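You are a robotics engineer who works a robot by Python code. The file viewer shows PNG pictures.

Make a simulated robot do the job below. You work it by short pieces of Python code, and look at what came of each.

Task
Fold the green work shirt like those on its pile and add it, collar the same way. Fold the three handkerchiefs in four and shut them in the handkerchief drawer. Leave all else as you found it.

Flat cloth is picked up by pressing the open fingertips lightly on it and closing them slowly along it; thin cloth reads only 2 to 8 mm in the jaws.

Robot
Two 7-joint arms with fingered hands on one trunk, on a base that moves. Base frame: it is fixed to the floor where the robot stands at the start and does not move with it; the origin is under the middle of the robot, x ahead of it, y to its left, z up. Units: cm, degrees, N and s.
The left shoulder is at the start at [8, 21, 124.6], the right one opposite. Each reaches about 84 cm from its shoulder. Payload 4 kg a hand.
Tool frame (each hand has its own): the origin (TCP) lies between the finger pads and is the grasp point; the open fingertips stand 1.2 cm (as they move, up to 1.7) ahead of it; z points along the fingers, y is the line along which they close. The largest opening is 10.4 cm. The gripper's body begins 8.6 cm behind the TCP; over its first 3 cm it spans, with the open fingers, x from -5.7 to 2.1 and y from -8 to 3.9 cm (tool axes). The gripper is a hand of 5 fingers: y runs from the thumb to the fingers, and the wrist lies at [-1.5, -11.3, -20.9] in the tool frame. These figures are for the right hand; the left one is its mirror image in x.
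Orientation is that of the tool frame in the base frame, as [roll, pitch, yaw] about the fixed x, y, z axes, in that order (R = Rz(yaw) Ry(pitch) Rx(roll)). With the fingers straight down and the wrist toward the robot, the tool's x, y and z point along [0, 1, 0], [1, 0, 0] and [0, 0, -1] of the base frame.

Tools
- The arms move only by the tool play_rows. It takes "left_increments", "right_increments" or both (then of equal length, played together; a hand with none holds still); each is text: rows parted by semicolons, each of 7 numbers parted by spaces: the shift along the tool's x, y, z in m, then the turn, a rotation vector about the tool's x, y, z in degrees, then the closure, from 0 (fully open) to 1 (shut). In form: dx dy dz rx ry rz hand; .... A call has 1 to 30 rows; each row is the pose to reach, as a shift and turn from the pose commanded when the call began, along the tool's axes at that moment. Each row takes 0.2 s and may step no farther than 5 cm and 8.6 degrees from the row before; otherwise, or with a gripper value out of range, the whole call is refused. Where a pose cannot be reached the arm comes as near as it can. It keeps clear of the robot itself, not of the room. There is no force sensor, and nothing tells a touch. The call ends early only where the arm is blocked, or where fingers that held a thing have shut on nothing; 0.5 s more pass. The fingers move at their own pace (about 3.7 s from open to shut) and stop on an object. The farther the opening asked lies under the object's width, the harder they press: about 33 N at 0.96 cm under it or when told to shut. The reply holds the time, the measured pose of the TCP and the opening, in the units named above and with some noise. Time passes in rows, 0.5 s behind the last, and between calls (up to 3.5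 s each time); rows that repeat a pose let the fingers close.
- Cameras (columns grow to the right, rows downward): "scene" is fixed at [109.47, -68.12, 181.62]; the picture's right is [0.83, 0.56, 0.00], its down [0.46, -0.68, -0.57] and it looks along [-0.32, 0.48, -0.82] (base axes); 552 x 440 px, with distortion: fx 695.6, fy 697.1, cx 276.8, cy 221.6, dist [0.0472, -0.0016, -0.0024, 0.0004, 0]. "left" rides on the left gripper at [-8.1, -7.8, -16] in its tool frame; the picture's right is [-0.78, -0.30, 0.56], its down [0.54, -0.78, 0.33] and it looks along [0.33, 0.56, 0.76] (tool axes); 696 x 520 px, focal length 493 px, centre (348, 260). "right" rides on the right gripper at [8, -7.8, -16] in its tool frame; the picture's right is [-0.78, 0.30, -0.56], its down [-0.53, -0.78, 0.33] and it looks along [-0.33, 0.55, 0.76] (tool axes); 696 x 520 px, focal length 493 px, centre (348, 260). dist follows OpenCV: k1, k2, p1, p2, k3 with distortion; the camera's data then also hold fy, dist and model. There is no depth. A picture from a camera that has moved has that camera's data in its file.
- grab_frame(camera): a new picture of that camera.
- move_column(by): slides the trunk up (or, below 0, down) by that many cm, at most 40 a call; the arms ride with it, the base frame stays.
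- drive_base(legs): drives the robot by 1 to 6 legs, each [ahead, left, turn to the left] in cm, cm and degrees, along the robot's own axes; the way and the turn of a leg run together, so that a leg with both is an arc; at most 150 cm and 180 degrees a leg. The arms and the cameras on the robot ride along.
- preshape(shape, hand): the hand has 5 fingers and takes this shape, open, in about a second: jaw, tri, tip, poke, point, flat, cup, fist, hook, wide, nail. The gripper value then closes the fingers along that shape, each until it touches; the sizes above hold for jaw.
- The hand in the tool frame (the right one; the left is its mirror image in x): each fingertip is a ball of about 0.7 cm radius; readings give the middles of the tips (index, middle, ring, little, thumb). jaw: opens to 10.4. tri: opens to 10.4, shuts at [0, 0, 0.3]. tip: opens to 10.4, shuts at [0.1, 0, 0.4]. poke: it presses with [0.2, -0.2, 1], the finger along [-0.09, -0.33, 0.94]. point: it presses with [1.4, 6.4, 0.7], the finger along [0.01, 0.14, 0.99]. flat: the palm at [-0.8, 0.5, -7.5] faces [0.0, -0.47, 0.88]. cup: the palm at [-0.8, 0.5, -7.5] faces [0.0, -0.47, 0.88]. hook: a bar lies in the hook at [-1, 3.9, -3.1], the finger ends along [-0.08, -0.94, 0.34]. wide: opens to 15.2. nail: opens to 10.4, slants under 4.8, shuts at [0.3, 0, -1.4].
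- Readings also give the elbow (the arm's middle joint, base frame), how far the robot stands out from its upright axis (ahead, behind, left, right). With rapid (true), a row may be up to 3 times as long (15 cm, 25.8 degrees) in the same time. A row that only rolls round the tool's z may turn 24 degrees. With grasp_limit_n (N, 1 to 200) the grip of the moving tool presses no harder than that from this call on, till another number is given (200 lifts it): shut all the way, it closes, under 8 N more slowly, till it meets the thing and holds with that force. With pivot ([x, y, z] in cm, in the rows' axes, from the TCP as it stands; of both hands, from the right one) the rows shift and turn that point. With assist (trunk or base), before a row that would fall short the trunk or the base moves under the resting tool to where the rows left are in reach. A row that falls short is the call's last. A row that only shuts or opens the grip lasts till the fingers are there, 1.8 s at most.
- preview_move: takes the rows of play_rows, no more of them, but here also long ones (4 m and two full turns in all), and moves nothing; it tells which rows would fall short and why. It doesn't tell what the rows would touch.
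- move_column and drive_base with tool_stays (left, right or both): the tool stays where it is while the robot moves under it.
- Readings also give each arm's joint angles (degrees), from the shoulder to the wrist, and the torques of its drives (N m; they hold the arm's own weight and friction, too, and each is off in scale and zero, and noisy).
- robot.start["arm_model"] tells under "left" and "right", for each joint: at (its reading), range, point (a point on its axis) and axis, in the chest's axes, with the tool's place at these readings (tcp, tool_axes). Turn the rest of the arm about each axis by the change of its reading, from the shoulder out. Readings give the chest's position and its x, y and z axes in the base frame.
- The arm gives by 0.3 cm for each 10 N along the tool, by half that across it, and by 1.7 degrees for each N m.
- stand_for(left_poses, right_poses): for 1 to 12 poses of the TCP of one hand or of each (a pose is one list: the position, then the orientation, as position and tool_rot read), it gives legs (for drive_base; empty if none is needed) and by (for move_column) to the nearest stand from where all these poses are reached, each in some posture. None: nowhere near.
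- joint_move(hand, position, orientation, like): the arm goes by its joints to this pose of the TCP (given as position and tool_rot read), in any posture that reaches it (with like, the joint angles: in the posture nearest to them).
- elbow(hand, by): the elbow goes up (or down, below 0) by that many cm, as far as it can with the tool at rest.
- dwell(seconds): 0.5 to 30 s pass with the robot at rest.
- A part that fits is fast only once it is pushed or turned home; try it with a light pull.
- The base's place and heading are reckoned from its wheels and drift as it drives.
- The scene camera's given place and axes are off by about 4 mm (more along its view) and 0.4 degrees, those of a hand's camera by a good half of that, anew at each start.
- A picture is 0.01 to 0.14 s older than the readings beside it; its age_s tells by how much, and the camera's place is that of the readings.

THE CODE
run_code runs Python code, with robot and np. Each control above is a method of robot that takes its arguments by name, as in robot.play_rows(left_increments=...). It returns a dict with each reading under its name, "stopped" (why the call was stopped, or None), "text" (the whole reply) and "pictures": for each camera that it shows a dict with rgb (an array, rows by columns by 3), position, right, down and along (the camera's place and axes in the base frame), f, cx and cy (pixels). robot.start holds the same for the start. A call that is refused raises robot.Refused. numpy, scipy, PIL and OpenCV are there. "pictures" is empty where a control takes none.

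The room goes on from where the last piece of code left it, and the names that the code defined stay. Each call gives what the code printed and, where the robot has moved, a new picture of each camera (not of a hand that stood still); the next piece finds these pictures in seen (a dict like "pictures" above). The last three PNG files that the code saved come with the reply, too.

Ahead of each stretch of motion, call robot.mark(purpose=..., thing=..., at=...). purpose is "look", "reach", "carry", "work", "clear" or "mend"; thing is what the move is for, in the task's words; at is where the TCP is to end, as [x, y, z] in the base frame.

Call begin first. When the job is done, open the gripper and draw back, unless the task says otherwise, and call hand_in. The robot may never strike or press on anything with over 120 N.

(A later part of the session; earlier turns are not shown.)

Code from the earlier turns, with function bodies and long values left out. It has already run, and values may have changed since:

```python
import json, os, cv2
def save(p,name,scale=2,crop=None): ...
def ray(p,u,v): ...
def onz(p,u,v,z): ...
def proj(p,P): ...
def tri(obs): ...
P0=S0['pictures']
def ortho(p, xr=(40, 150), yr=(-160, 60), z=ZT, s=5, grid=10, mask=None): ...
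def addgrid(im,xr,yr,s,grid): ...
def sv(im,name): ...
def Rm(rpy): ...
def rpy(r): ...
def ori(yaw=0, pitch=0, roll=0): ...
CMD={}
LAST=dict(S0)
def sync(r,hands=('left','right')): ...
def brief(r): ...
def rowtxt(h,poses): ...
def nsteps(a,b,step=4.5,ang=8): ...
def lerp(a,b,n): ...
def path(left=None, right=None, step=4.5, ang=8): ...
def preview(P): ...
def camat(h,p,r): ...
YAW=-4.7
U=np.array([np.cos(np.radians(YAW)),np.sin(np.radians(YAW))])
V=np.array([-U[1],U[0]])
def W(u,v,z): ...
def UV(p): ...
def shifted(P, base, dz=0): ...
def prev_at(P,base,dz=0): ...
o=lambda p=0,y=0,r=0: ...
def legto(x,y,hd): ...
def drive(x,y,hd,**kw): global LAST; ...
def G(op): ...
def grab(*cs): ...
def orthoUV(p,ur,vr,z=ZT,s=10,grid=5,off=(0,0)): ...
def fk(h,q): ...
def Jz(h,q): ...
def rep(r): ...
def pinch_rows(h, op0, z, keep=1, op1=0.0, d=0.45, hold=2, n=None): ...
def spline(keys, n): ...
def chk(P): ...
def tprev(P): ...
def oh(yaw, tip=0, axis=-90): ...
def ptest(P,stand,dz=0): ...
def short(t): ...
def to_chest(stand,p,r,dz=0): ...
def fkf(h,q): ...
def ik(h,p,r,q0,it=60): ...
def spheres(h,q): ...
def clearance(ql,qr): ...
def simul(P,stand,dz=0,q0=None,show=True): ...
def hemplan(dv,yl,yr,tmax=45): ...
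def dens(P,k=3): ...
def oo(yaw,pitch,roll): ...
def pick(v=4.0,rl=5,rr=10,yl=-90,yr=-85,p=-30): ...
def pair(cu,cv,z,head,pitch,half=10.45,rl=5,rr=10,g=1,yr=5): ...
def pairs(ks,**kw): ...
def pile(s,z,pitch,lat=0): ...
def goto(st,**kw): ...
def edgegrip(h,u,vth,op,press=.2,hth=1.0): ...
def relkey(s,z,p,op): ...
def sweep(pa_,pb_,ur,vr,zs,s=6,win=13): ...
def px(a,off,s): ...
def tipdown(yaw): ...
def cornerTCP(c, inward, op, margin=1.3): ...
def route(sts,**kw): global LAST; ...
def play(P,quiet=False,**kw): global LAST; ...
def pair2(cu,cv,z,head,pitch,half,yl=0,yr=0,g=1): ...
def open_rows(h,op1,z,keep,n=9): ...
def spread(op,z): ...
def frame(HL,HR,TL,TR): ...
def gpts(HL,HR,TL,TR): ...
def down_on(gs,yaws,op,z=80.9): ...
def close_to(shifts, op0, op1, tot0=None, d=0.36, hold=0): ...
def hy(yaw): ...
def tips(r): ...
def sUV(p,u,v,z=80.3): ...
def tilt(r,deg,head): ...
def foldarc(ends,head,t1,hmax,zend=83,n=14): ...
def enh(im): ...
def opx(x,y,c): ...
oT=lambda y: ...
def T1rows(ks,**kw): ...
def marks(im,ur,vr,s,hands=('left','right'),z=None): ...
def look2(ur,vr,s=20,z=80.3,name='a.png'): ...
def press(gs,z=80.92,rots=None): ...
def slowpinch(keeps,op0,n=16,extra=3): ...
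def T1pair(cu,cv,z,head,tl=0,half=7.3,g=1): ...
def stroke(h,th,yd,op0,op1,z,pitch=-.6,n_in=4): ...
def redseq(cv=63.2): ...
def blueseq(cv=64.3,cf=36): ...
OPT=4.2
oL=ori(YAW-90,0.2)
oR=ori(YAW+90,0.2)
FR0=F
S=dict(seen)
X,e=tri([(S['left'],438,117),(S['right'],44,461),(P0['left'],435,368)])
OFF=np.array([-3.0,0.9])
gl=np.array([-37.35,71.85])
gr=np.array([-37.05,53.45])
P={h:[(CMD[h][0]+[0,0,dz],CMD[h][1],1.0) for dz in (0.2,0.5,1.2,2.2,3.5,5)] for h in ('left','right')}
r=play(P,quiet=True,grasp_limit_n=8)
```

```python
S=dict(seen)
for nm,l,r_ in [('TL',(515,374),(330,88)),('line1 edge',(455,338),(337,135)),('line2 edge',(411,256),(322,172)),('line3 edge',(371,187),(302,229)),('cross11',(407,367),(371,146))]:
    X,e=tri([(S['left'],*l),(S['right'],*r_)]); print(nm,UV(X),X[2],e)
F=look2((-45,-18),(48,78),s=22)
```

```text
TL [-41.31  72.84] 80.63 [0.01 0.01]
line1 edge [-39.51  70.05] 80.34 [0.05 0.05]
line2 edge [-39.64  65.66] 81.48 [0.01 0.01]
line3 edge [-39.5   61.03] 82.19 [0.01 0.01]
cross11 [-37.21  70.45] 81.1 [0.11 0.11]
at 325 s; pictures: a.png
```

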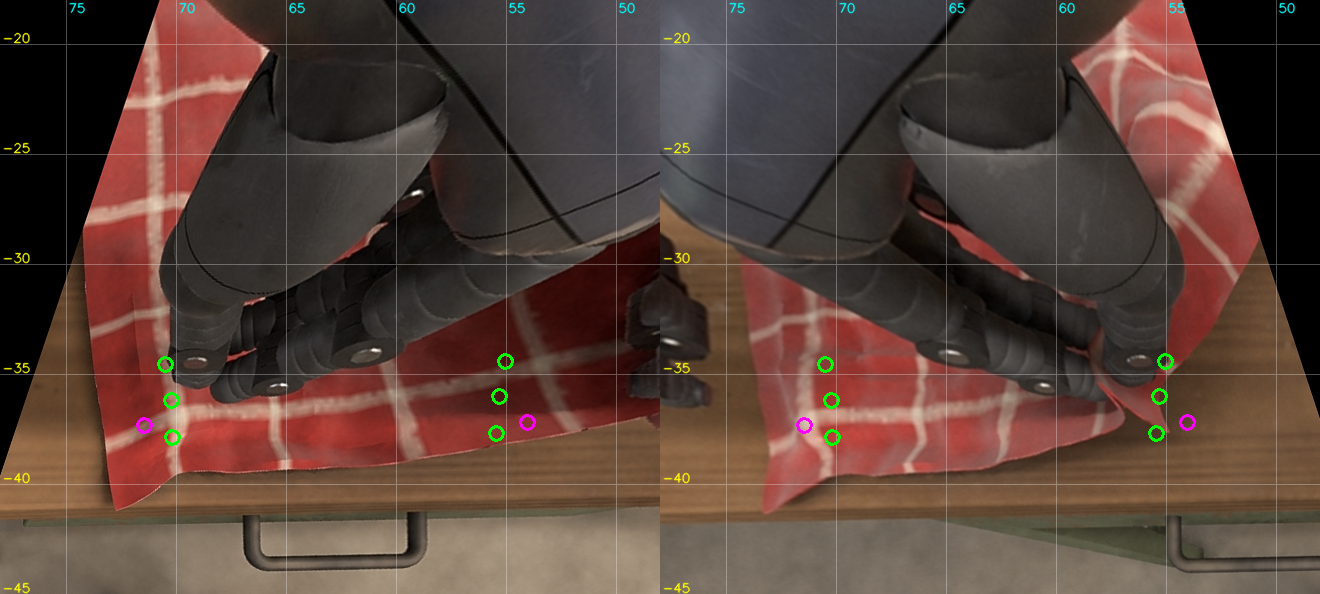

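```python
robot.mark(purpose='mend',thing='red handkerchief, left corner',at=W(-38,69.5,81).round(1).tolist())
gl=np.array([-38.0,69.45])
cl=(CMD['left'][0],CMD['left'][1],1.0); cr=(CMD['right'][0],CMD['right'][1],1.0); CMD['right'][2]=1.0
k1=(W(*gl,83.2),oL,G(OPT))
P={'left':lerp(cl,k1,7)+[(W(*gl,z),oL,G(OPT)) for z in (82.3,81.4,80.9)],'right':lerp(cr,(W(-37.6,54.6,83.2),oR,1.0),10)}
r=play(P,quiet=True); tips(r)
r=play({'left':pinch_rows('left',OPT,80.9,keep=.8,op1=2.2,d=.3,hold=1)},quiet=True,grasp_limit_n=4); tips(r)
```

```text
l op 4.08 z 81.24 i [2.67, 0.39] m [2.76, 0.37] t [-2.9, 0.29] | r op 0.48 z 83.25 i [0.89, 0.43] m [0.71, 0.28] t [-0.48, 0.12]
l op 2.28 z 81.21 i [1.79, 0.39] m [1.89, 0.35] t [-1.53, 0.25] | r op 0.48 z 83.25 i [0.89, 0.43] m [0.71, 0.28] t [-0.48, 0.12]
at 330 s; pictures: scene, right, left
```

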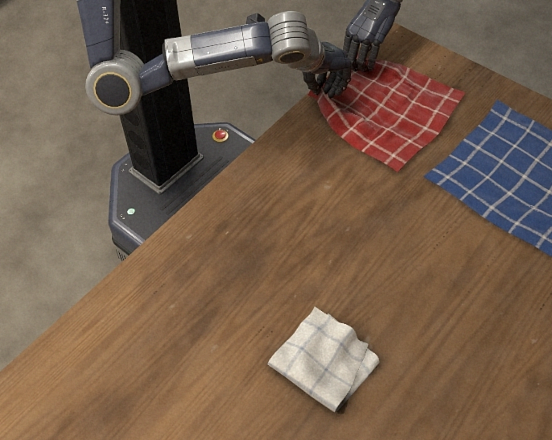

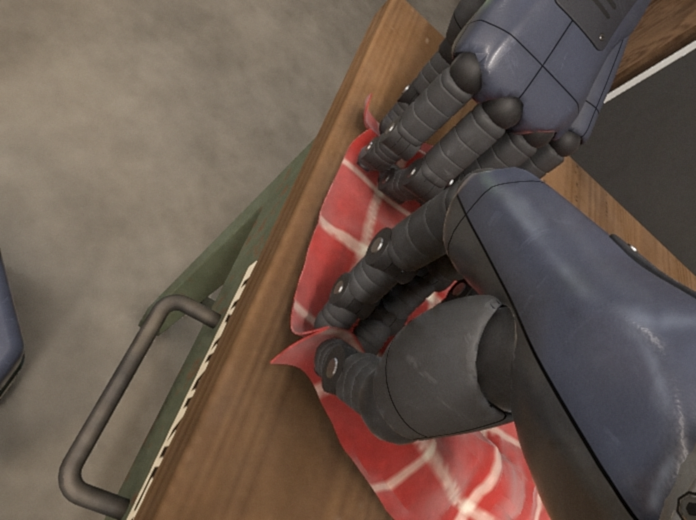

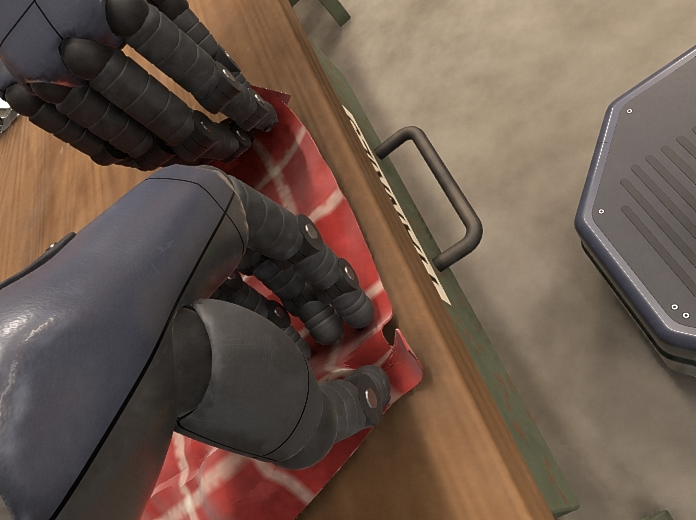

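```python
r=play({'left':pinch_rows('left',2.2,80.95,keep=.8,op1=0,d=.32,hold=4)},quiet=True,grasp_limit_n=6); tips(r)
```

```text
l op 1.05 z 81.13 i [0.88, 0.29] m [1.05, 0.22] t [-0.59, 0.12] | r op 0.48 z 83.25 i [0.89, 0.43] m [0.71, 0.28] t [-0.48, 0.12]
at 332 s; pictures: scene, left
```

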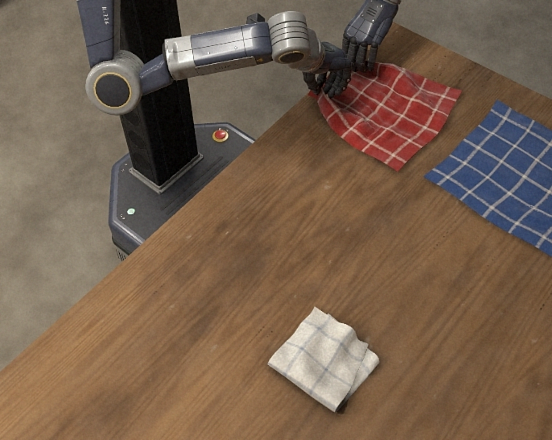

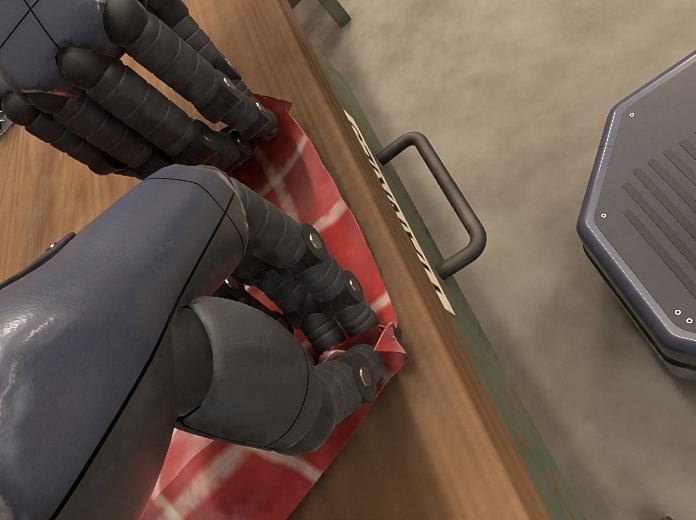

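```python
robot.mark(purpose='work',thing='red handkerchief, first fold',at=W(-30,69,82).round(1).tolist())
P={'left':[(CMD['left'][0]+[0,0,dz],oL,1.0) for dz in (0.15,0.3,0.6,1.2,2.2,3.5,5)]}
P['right']=lerp(tuple(CMD['right']),(W(-37.9,54.2,85.95),oR,1.0),7)
r=play(P,quiet=True,grasp_limit_n=8); tips(r)
if r['left_opening']>0.25 and not r['stopped']:
    HALF=6.95; cv=61.1
    k=spline([(-37.9,cv,86,0,0),(-36.5,cv,93,0,0),(-36,cv,101,0,-3),(-37,cv,108,0,-8)],11)
    P=T1rows([tuple(x) for x in k],half=HALF); chk(P); assert tprev(P); r=play(P,quiet=True); tips(r)
```

```text
l op 0.66 z 86.01 i [0.89, 0.45] m [0.92, 0.33] t [-0.48, 0.11] | r op 0.48 z 85.95 i [0.89, 0.43] m [0.71, 0.28] t [-0.48, 0.12]
left max step 2.23 max turn 1.45 min z 87.82
right max step 2.23 max turn 1.45 min z 87.82
l op 0.66 z 108.03 i [0.89, 0.45] m [0.92, 0.33] t [-0.48, 0.11] | r op 0.48 z 108.03 i [0.89, 0.43] m [0.71, 0.28] t [-0.48, 0.12]
at 337 s; pictures: scene, right, left
```

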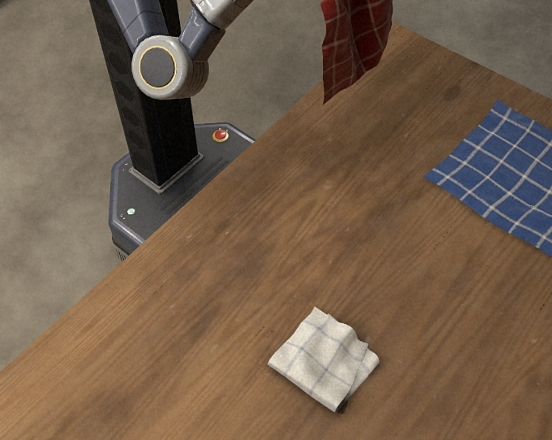

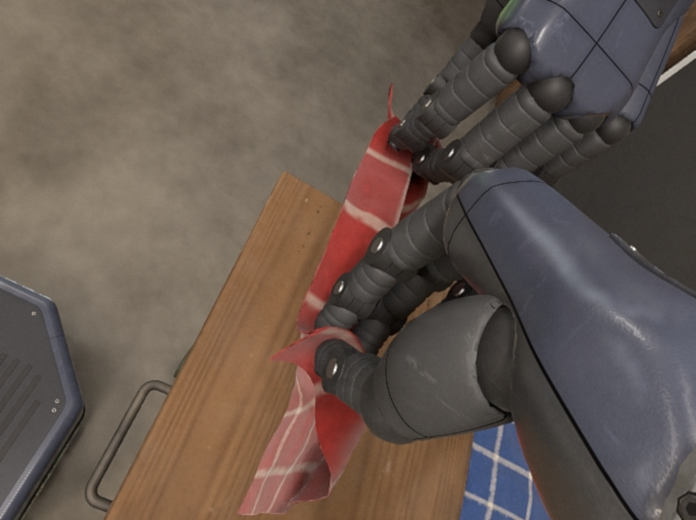

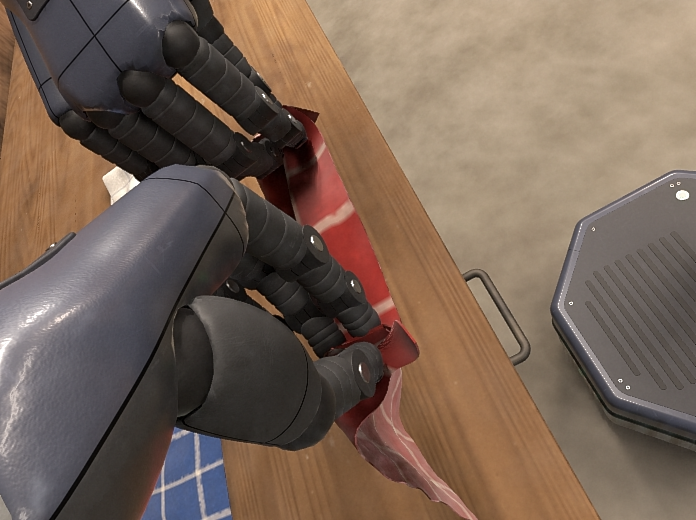

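```python
S=dict(seen); Sc=dict(S['scene']); 
def shiftcam(p,off):
    q=dict(p); q['position']=np.array(p['position'])+np.r_[off[0]*U+off[1]*V,0]; return q
X,e=tri([(shiftcam(S['scene'],OFF),324,104),(S['right'],240,514)]); print(UV(X),X[2],e)
k=spline([(-37,cv,108,0,-8),(-35,cv,103.5,0,-4),(-30.5,cv,98.3,0,0),(-24.5,cv,93.3,0,0),(-19,cv,89.5,0,0)],19)
P=T1rows([tuple(x) for x in k],half=HALF)
chk(P); assert tprev(P); r=play(P,quiet=True); tips(r)
def three(ur,vr,z=80.4,s=13,name='a.png',cams=('scene','left','right')):
    F=grab(*cams); sv(np.hstack([orthoUV(F[c],ur,vr,z=z,s=s,off=(-OFF if c=='scene' else (0,0))) for c in cams]),name); return F
F=three((-43,-8),(44,80))
```

```text
[-32.89  49.37] 86.23 [0.13 0.13]
left max step 1.68 max turn 0.99 min z 89.5
right max step 1.68 max turn 0.99 min z 89.5
l op 0.66 z 89.53 i [0.89, 0.45] m [0.92, 0.33] t [-0.48, 0.11] | r op 0.48 z 89.51 i [0.89, 0.43] m [0.71, 0.28] t [-0.48, 0.12]
at 343 s; pictures: scene, right, left, a.png
```

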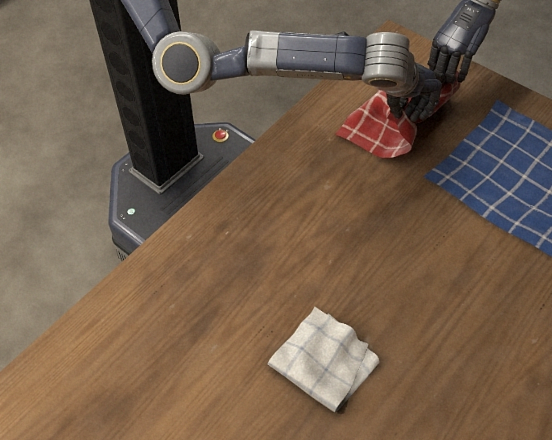

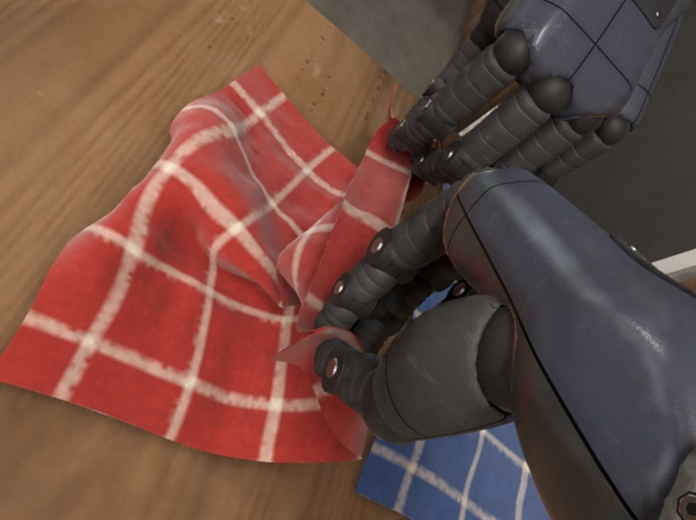

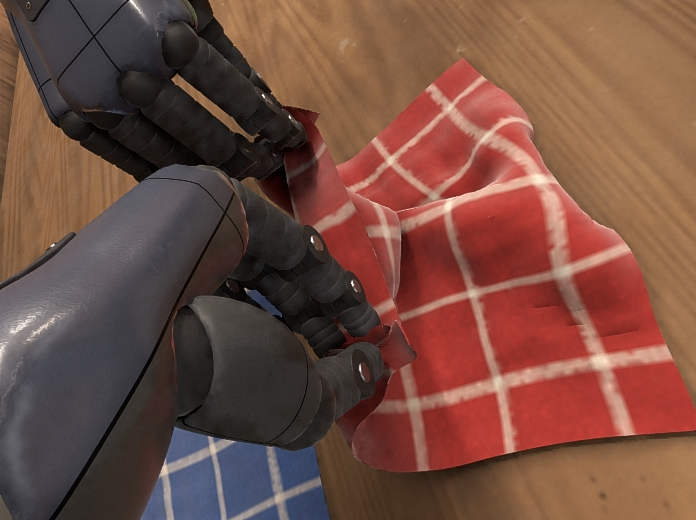

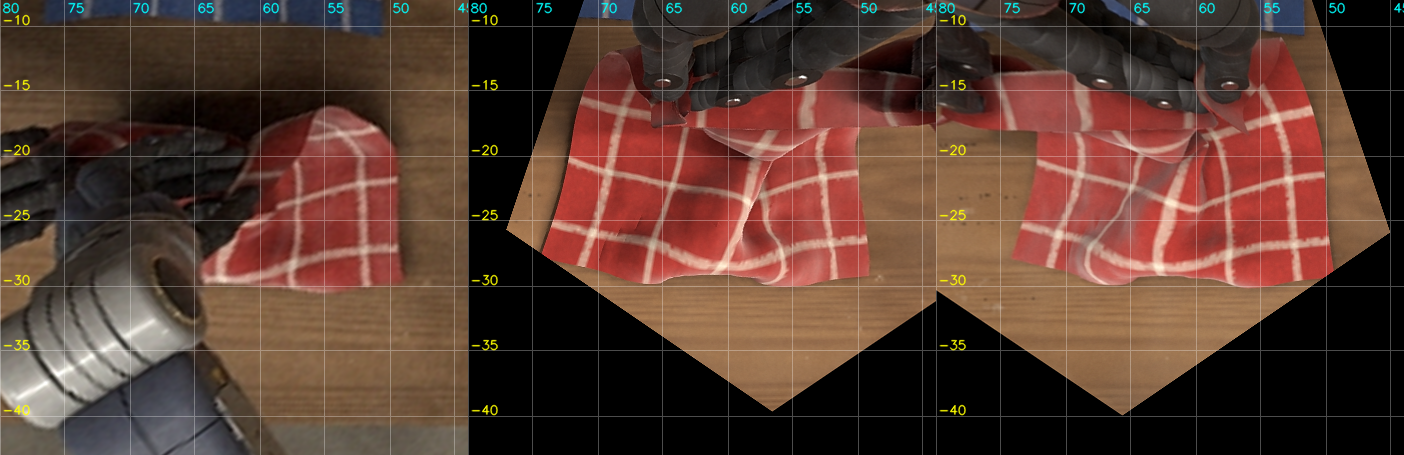

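```python
S=dict(seen)
for nm,l,r_ in [('c31',(541,180),(168,166)),('c21',(562,275),(222,128)),('c41',(490,140),(135,252)),('c32',(449,205),(236,229)),('c22',(474,293),(270,205)),('c11',(600,363),(262,113)),('c51',(449,105),(88,343))]:
    X,e=tri([(S['left'],*l),(S['right'],*r_)]); print(nm,UV(X),X[2],e)
sv(np.hstack([cv2.resize(F['left']['rgb'][40:460,380:696],None,fx=2,fy=2,interpolation=cv2.INTER_CUBIC),cv2.resize(F['right']['rgb'][40:460,0:330],None,fx=2,fy=2,interpolation=cv2.INTER_CUBIC)]),'a.png')
save(F['scene'],'b.png',6,(320,60,480,180))
```

```text
c31 [-28.46  61.69] 82.18 [0.04 0.04]
c21 [-27.03  66.43] 81.68 [0.37 0.37]
c41 [-27.49  56.97] 81.27 [0.09 0.09]
c32 [-23.92  60.27] 82.92 [0.01 0.01]
c22 [-22.48  64.47] 80.73 [0.06 0.06]
c11 [-25.89  70.5 ] 80.56 [0.01 0.01]
c51 [-26.81  52.24] 80.73 [0.01 0.01]
at 343 s; pictures: a.png, b.png
```

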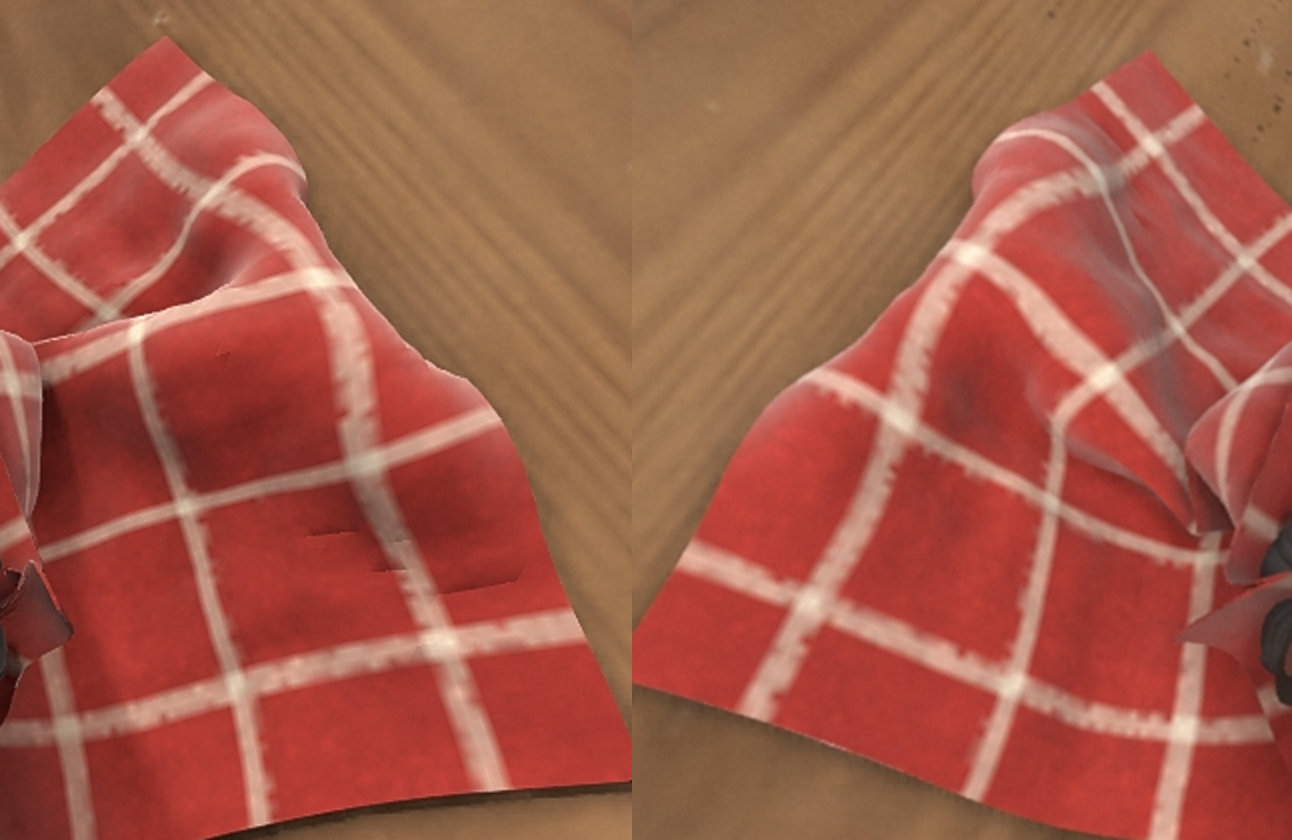

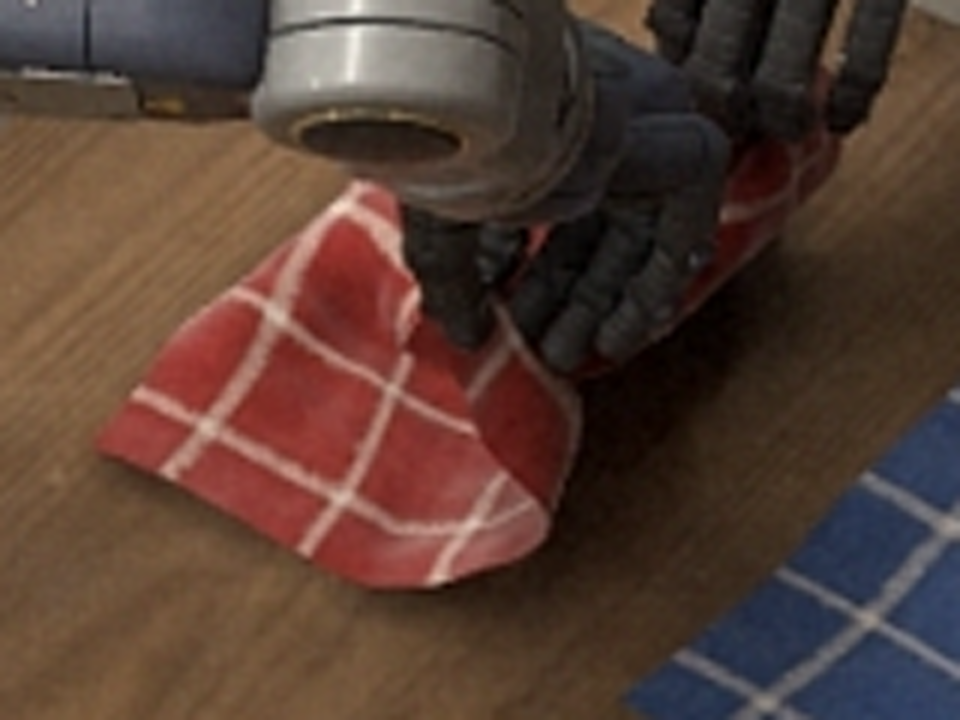

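```python
r=goto((-62,50,0))
for h in ('left','right'): CMD[h][2]=1.0
print(UV(CMD['left'][0]),UV(CMD['right'][0]))
F=three((-38,-3),(44,80))
```

```text
t 344.8 stopped None base [33.66, 18.94, -5.0] chest [33.65, 18.9, 124.43]
  left [90.56, 31.06, 89.52] [180.0, -0.2, -5.3] open 0.66 q [34.2, 61.6, -66.8, 54.1, 90.1, -81.7, -79.3] elb [64.8, 53.4, 109.5]
  right [89.32, 17.23, 89.5] [179.9, 0.1, 174.9] open 0.48 q [5.6, 57.5, -51.4, 50.4, 73.4, -74.4, -61.9] elb [63.3, -8.8, 107.2]
[-5.34 66.85] [-5.44 52.96]
at 345 s; pictures: scene, right, left, a.png
```

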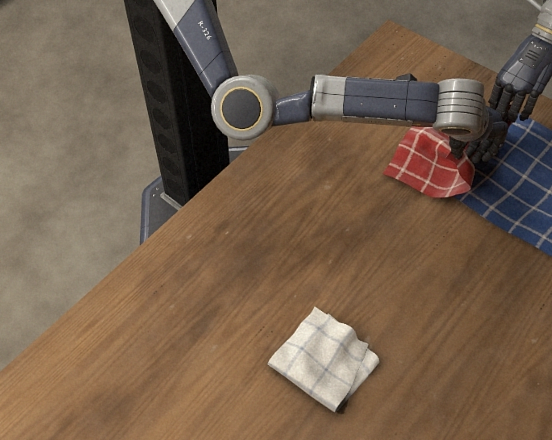

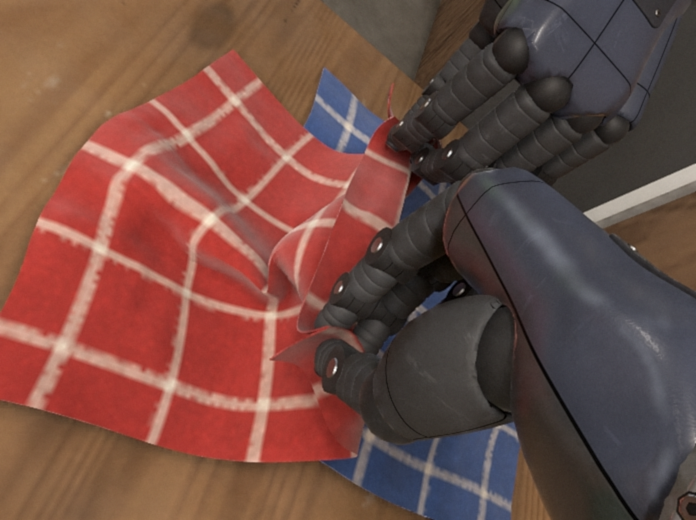

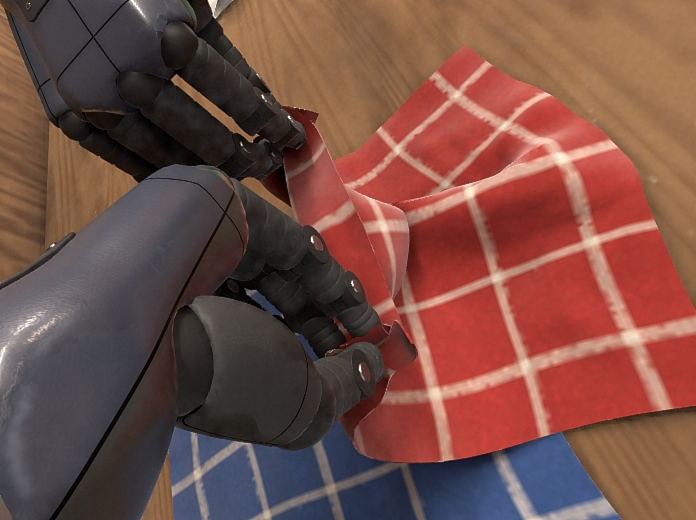

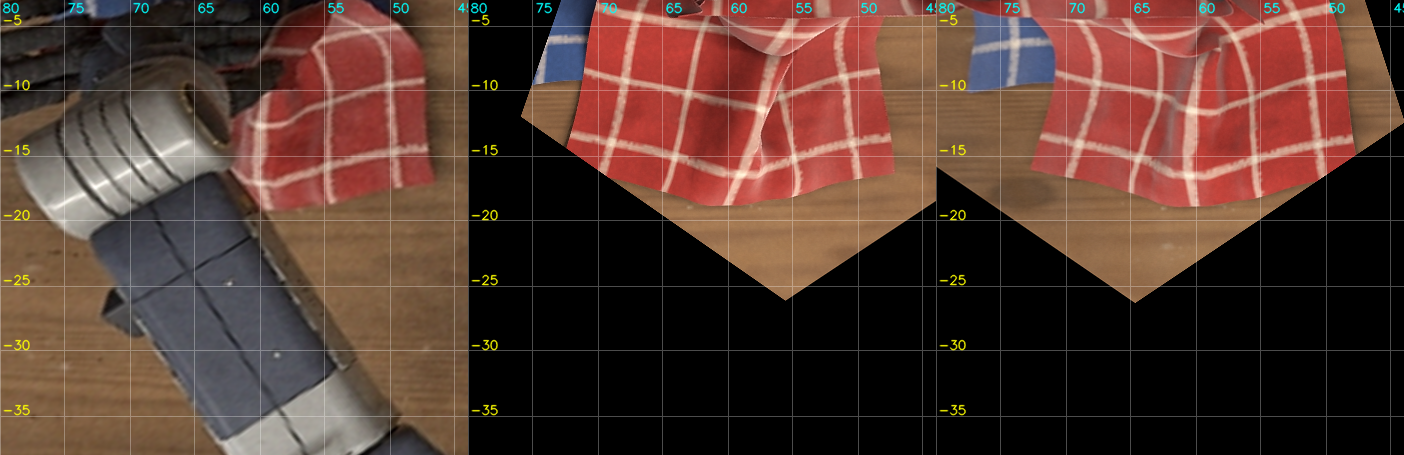

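```python
cv=60.0
k=spline([(-5.4,59.9,89.5,0,0),(-9,cv,88.7,0,0),(-13,cv,86,0,0),(-15.7,cv,82.2,0,0)],12)
P=T1rows([tuple(x) for x in k],half=HALF)
chk(P); assert tprev(P); r=play(P,quiet=True); tips(r)
F=three((-28,5),(44,80),z=80.5)
```

```text
left max step 1.25 max turn 0.63 min z 82.2
right max step 1.25 max turn 0.42 min z 82.2
l op 0.66 z 82.25 i [0.89, 0.45] m [0.92, 0.33] t [-0.48, 0.11] | r op 0.48 z 82.26 i [0.89, 0.43] m [0.71, 0.28] t [-0.48, 0.12]
at 348 s; pictures: scene, right, left, a.png
```

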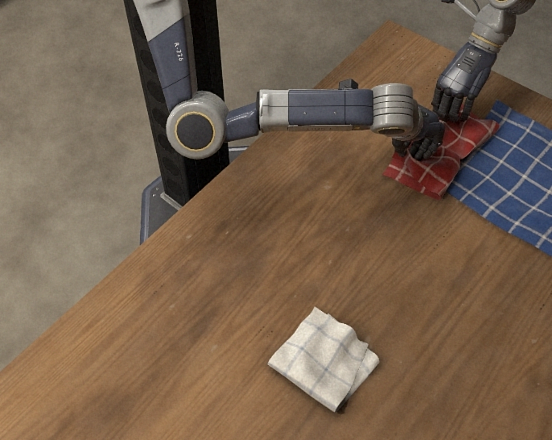

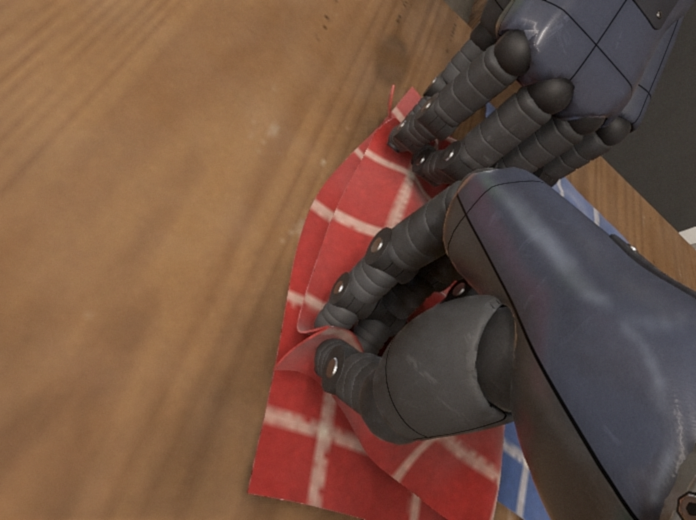

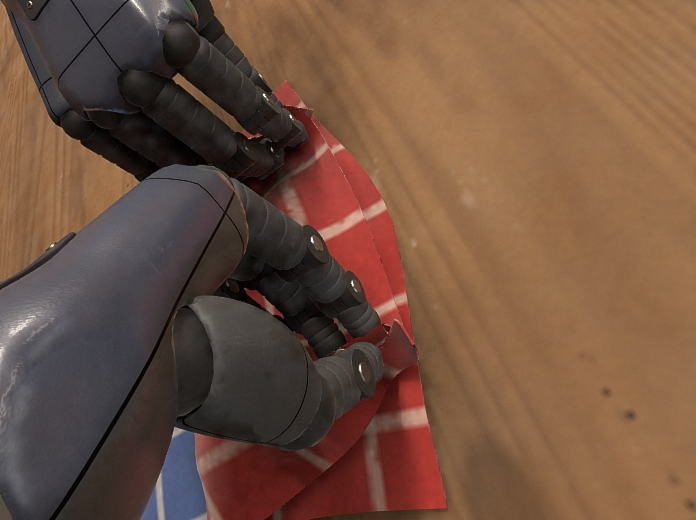

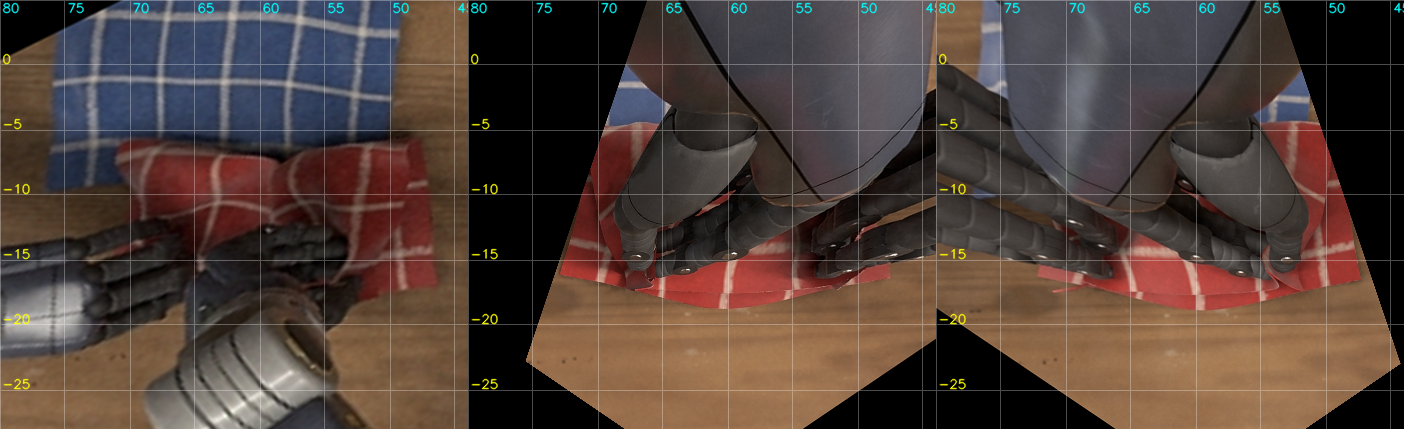

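```python
robot.mark(purpose='clear',thing='red handkerchief',at=W(-15.7,69,88).round(1).tolist())
def release2(ops,z=81.15,n=11,du=0):
    P={}
    for h,op1 in ops.items():
        p0,r0,_=CMD[h]; p0=p0+np.r_[du*U,0]; y=r0.apply([0,1,0]); y[2]=0; y/=np.linalg.norm(y); op0=LAST[h+'_opening']
        P[h]=[(np.r_[p0[:2],z],r0,1.0)]
        for k in range(1,n+1):
            op=op0+(op1-op0)*k/n; P[h].append((np.r_[(p0-y*(op-op0)/2)[:2],z],r0,G(op)))
        p,_,g=P[h][-1]; P[h]+=[(p+[0,0,dz],r0,g) for dz in (0,1,3,6)]
    return P
P=release2({'left':5.2,'right':5.2})
assert tprev(P); r=play(P,quiet=True,grasp_limit_n=8); tips(r)
F=three((-28,5),(44,80),z=80.5)
```

```text
l op 5.13 z 87.2 i [3.28, 0.42] m [3.29, 0.38] t [-3.26, 0.38] | r op 5.19 z 87.19 i [3.32, 0.26] m [3.28, 0.41] t [-3.43, 0.32]
at 351 s; pictures: scene, right, left, a.png
```

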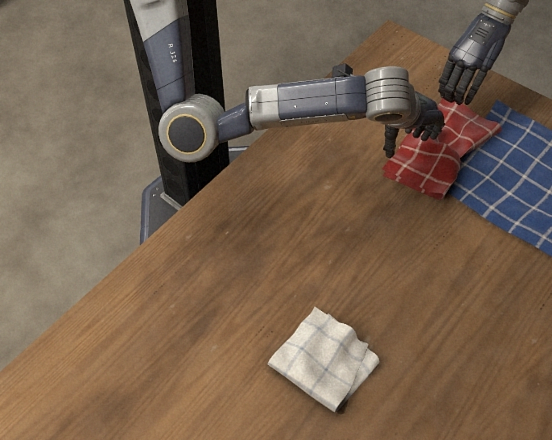

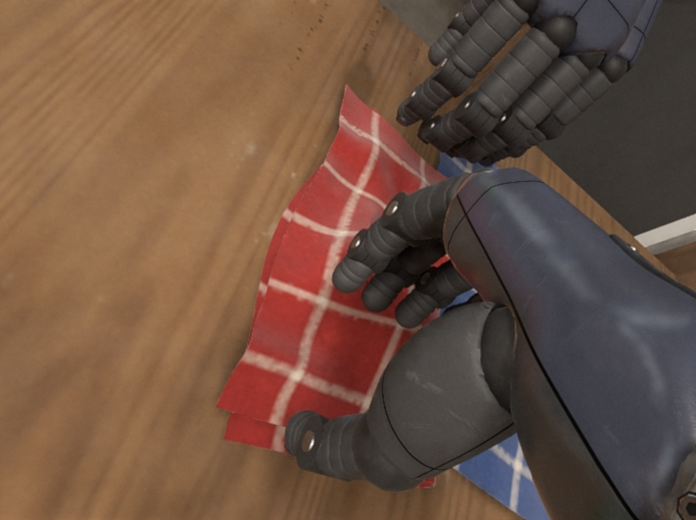

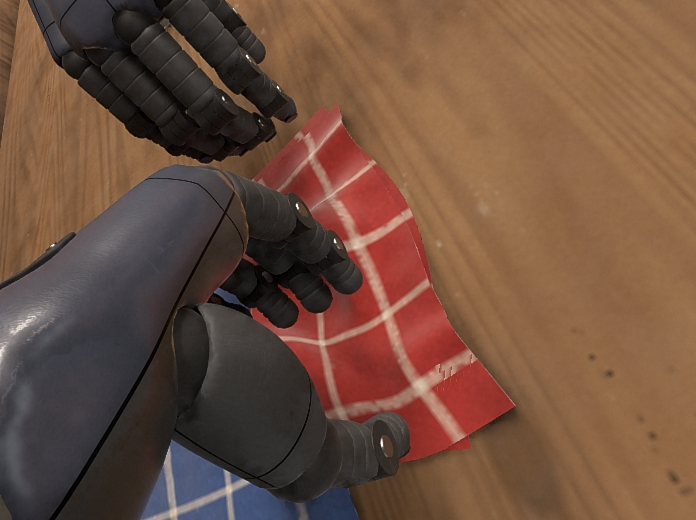

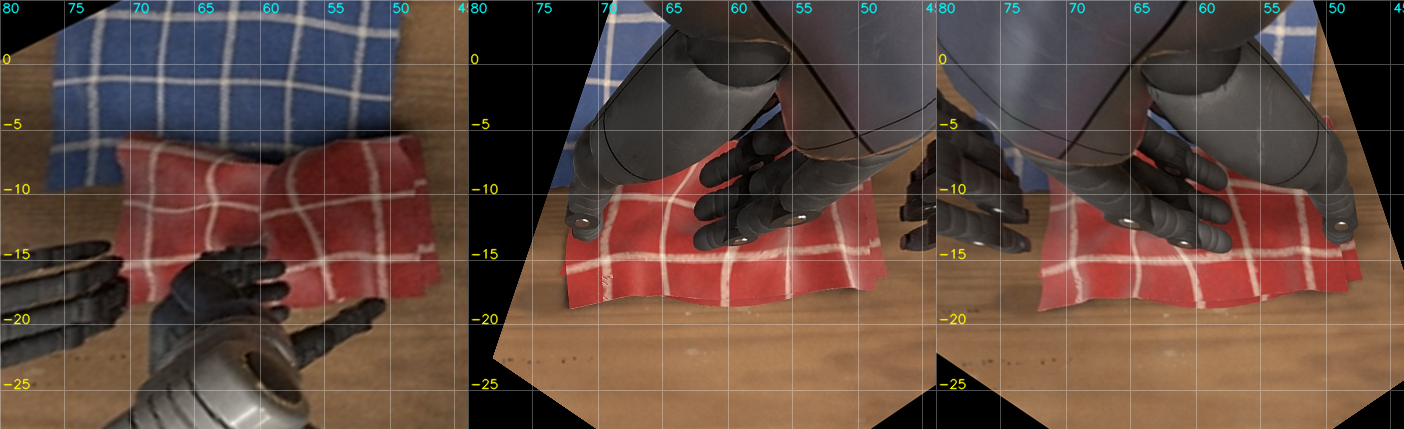

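```python
OFF=np.array([-2.4,2.1])
robot.mark(purpose='reach',thing='red handkerchief, right end',at=W(-11.6,50.3,81).round(1).tolist())
OP2=4.6; o0=ori(YAW,0.2)
P=path(right=[(W(-11.6,50.0,85.5),o0,G(OP2))],ang=7.5)
st=(*UV(LAST['robot x, y, heading']),LAST['robot x, y, heading'][2]-YAW)
Q={'right':P['right']+[(W(-11.6,50,81),o0,1),(W(-14,45,95),o0,1),(W(-19,24,107),o0,1),(W(-19,42,90.5),o0,1),(W(-19,36,82),o0,1)]}
print(tprev(dens(Q,2)))
assert tprev(P); r=play(P,quiet=True); tips(r)
F=grab('right','left'); sv(np.hstack([marks(orthoUV(F[c],(-22,2),(42,66),z=80.6,s=28),(-22,2),(42,66),28,('right',)) for c in ('right','left')]),'a.png')
```

```text
True
l op 5.13 z 87.14 i [3.28, 0.42] m [3.29, 0.38] t [-3.26, 0.38] | r op 4.74 z 85.51 i [2.98, 0.38] m [3.15, 0.43] t [-3.15, 0.25]
at 354 s; pictures: scene, right, a.png
```

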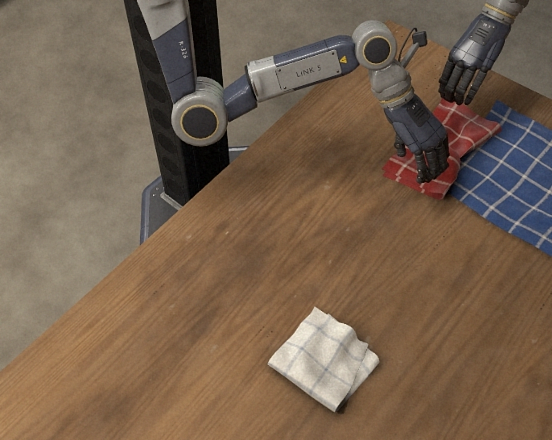

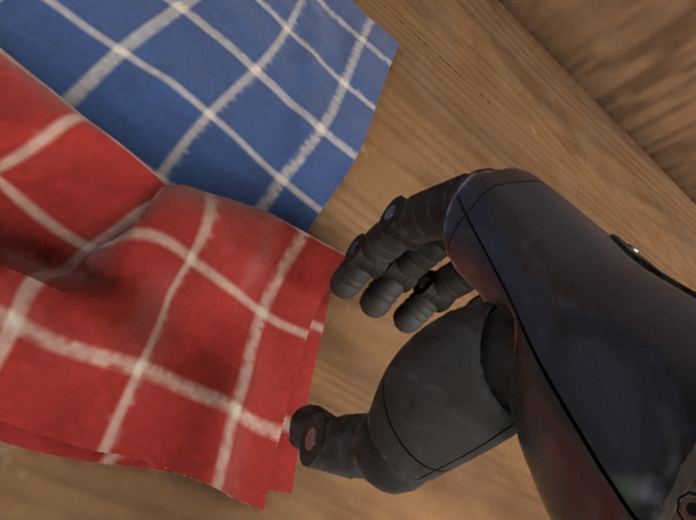

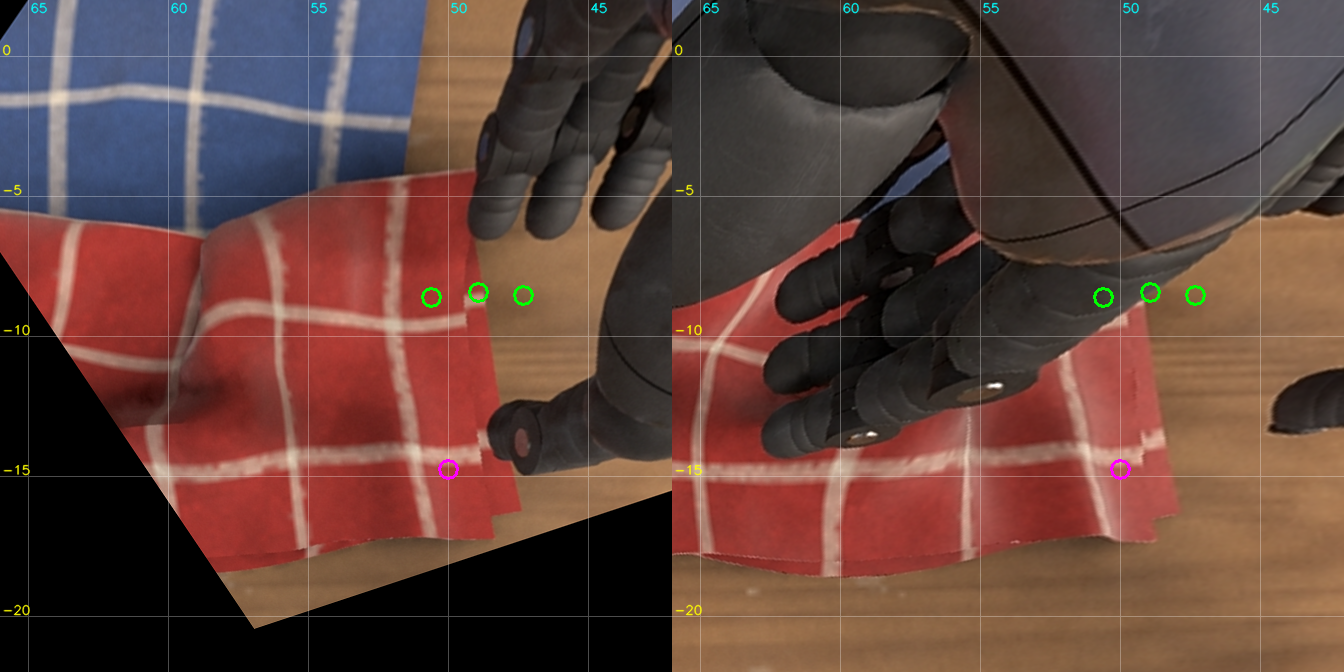

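```python
o4=ori(YAW+4,0.2)
r=press({'right':(-11.3,50.25)},z=80.97,rots={'right':o4})
robot.mark(purpose='work',thing='red handkerchief, second fold',at=W(-19,33,82).round(1).tolist())
r=play({'right':pinch_rows('right',OP2,80.97,keep=0,op1=2.2,d=.3,hold=1)},quiet=True,grasp_limit_n=4); tips(r)
```

```text
l op 5.13 z 87.18 i [3.28, 0.42] m [3.29, 0.38] t [-3.26, 0.38] | r op 4.74 z 81.27 i [2.98, 0.38] m [3.02, 0.42] t [-3.22, 0.38]
l op 5.13 z 87.18 i [3.28, 0.42] m [3.29, 0.38] t [-3.26, 0.38] | r op 2.58 z 81.26 i [1.86, 0.45] m [1.87, 0.3] t [-1.69, 0.23]
at 358 s; pictures: scene, right
```

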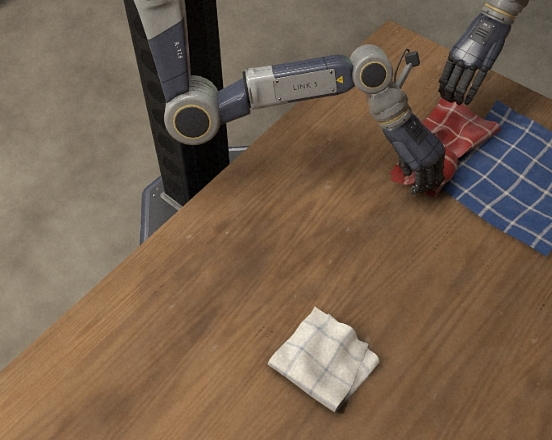

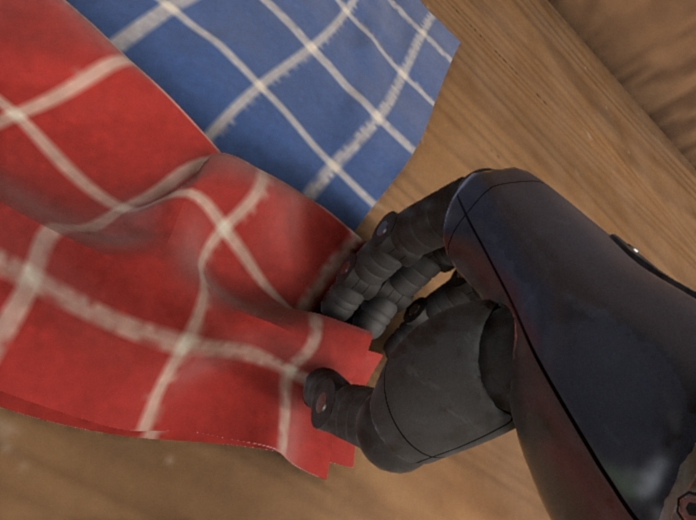

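```python
r=play({'right':pinch_rows('right',2.2,81.03,keep=0,op1=0,d=.32,hold=4)},quiet=True,grasp_limit_n=6); tips(r)
c=CMD['right'][0]
rows=[(c+[0,0,dz],o4,1.0) for dz in (0.15,0.3,0.7,1.5)]
k=spline([(-11.3,50.25,82.5),(-11.6,50.3,86),(-12.5,50,91),(-14,48.5,96)],8)
rows+=[(W(*x),o4,1.0) for x in k]
r=play({'right':rows},quiet=True,grasp_limit_n=8); tips(r)
```

```text
l op 5.13 z 87.18 i [3.28, 0.42] m [3.29, 0.38] t [-3.26, 0.38] | r op 1.2 z 81.23 i [1.02, 0.3] m [1.13, 0.33] t [-0.79, 0.13]
l op 5.13 z 87.17 i [3.28, 0.42] m [3.29, 0.38] t [-3.26, 0.38] | r op 0.81 z 96.02 i [0.88, 0.29] m [0.94, 0.31] t [-0.67, 0.07]
at 364 s; pictures: scene, right
```

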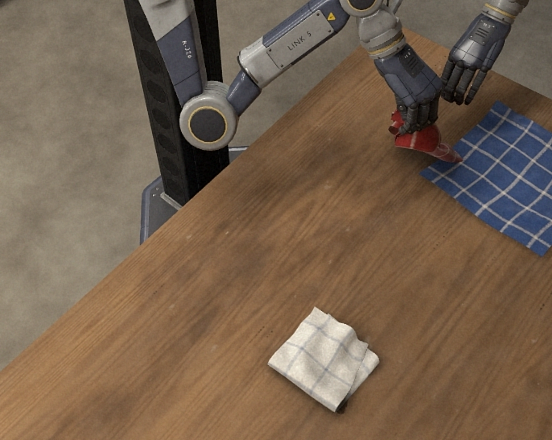

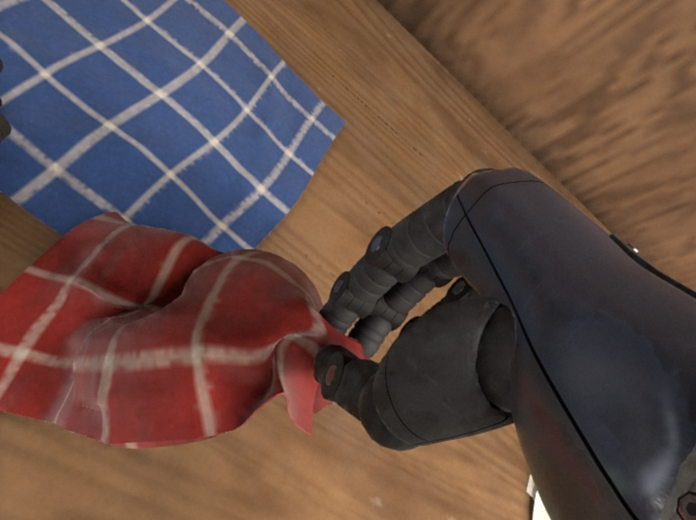

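```python
k=spline([(-14,48.5,96,4),(-16,43,102.5,3),(-19,32,106.5,1),(-20,21,107,0)],13)
P={'right':[(W(*x[:3]),ori(YAW+x[3],0.2),1.0) for x in k]}
chk(P); assert tprev(P); r=play(P,quiet=True); tips(r)
F=grab('scene','left','right'); save(F['scene'],'a.png',4,(150,60,400,300)); sv(F['left']['rgb'],'b.png')
```

```text
right max step 2.92 max turn 0.5 min z 97.59
l op 5.13 z 87.18 i [3.28, 0.42] m [3.29, 0.38] t [-3.26, 0.38] | r op 0.81 z 107.01 i [0.88, 0.29] m [0.94, 0.31] t [-0.67, 0.07]
at 368 s; pictures: scene, right, a.png, b.png
```

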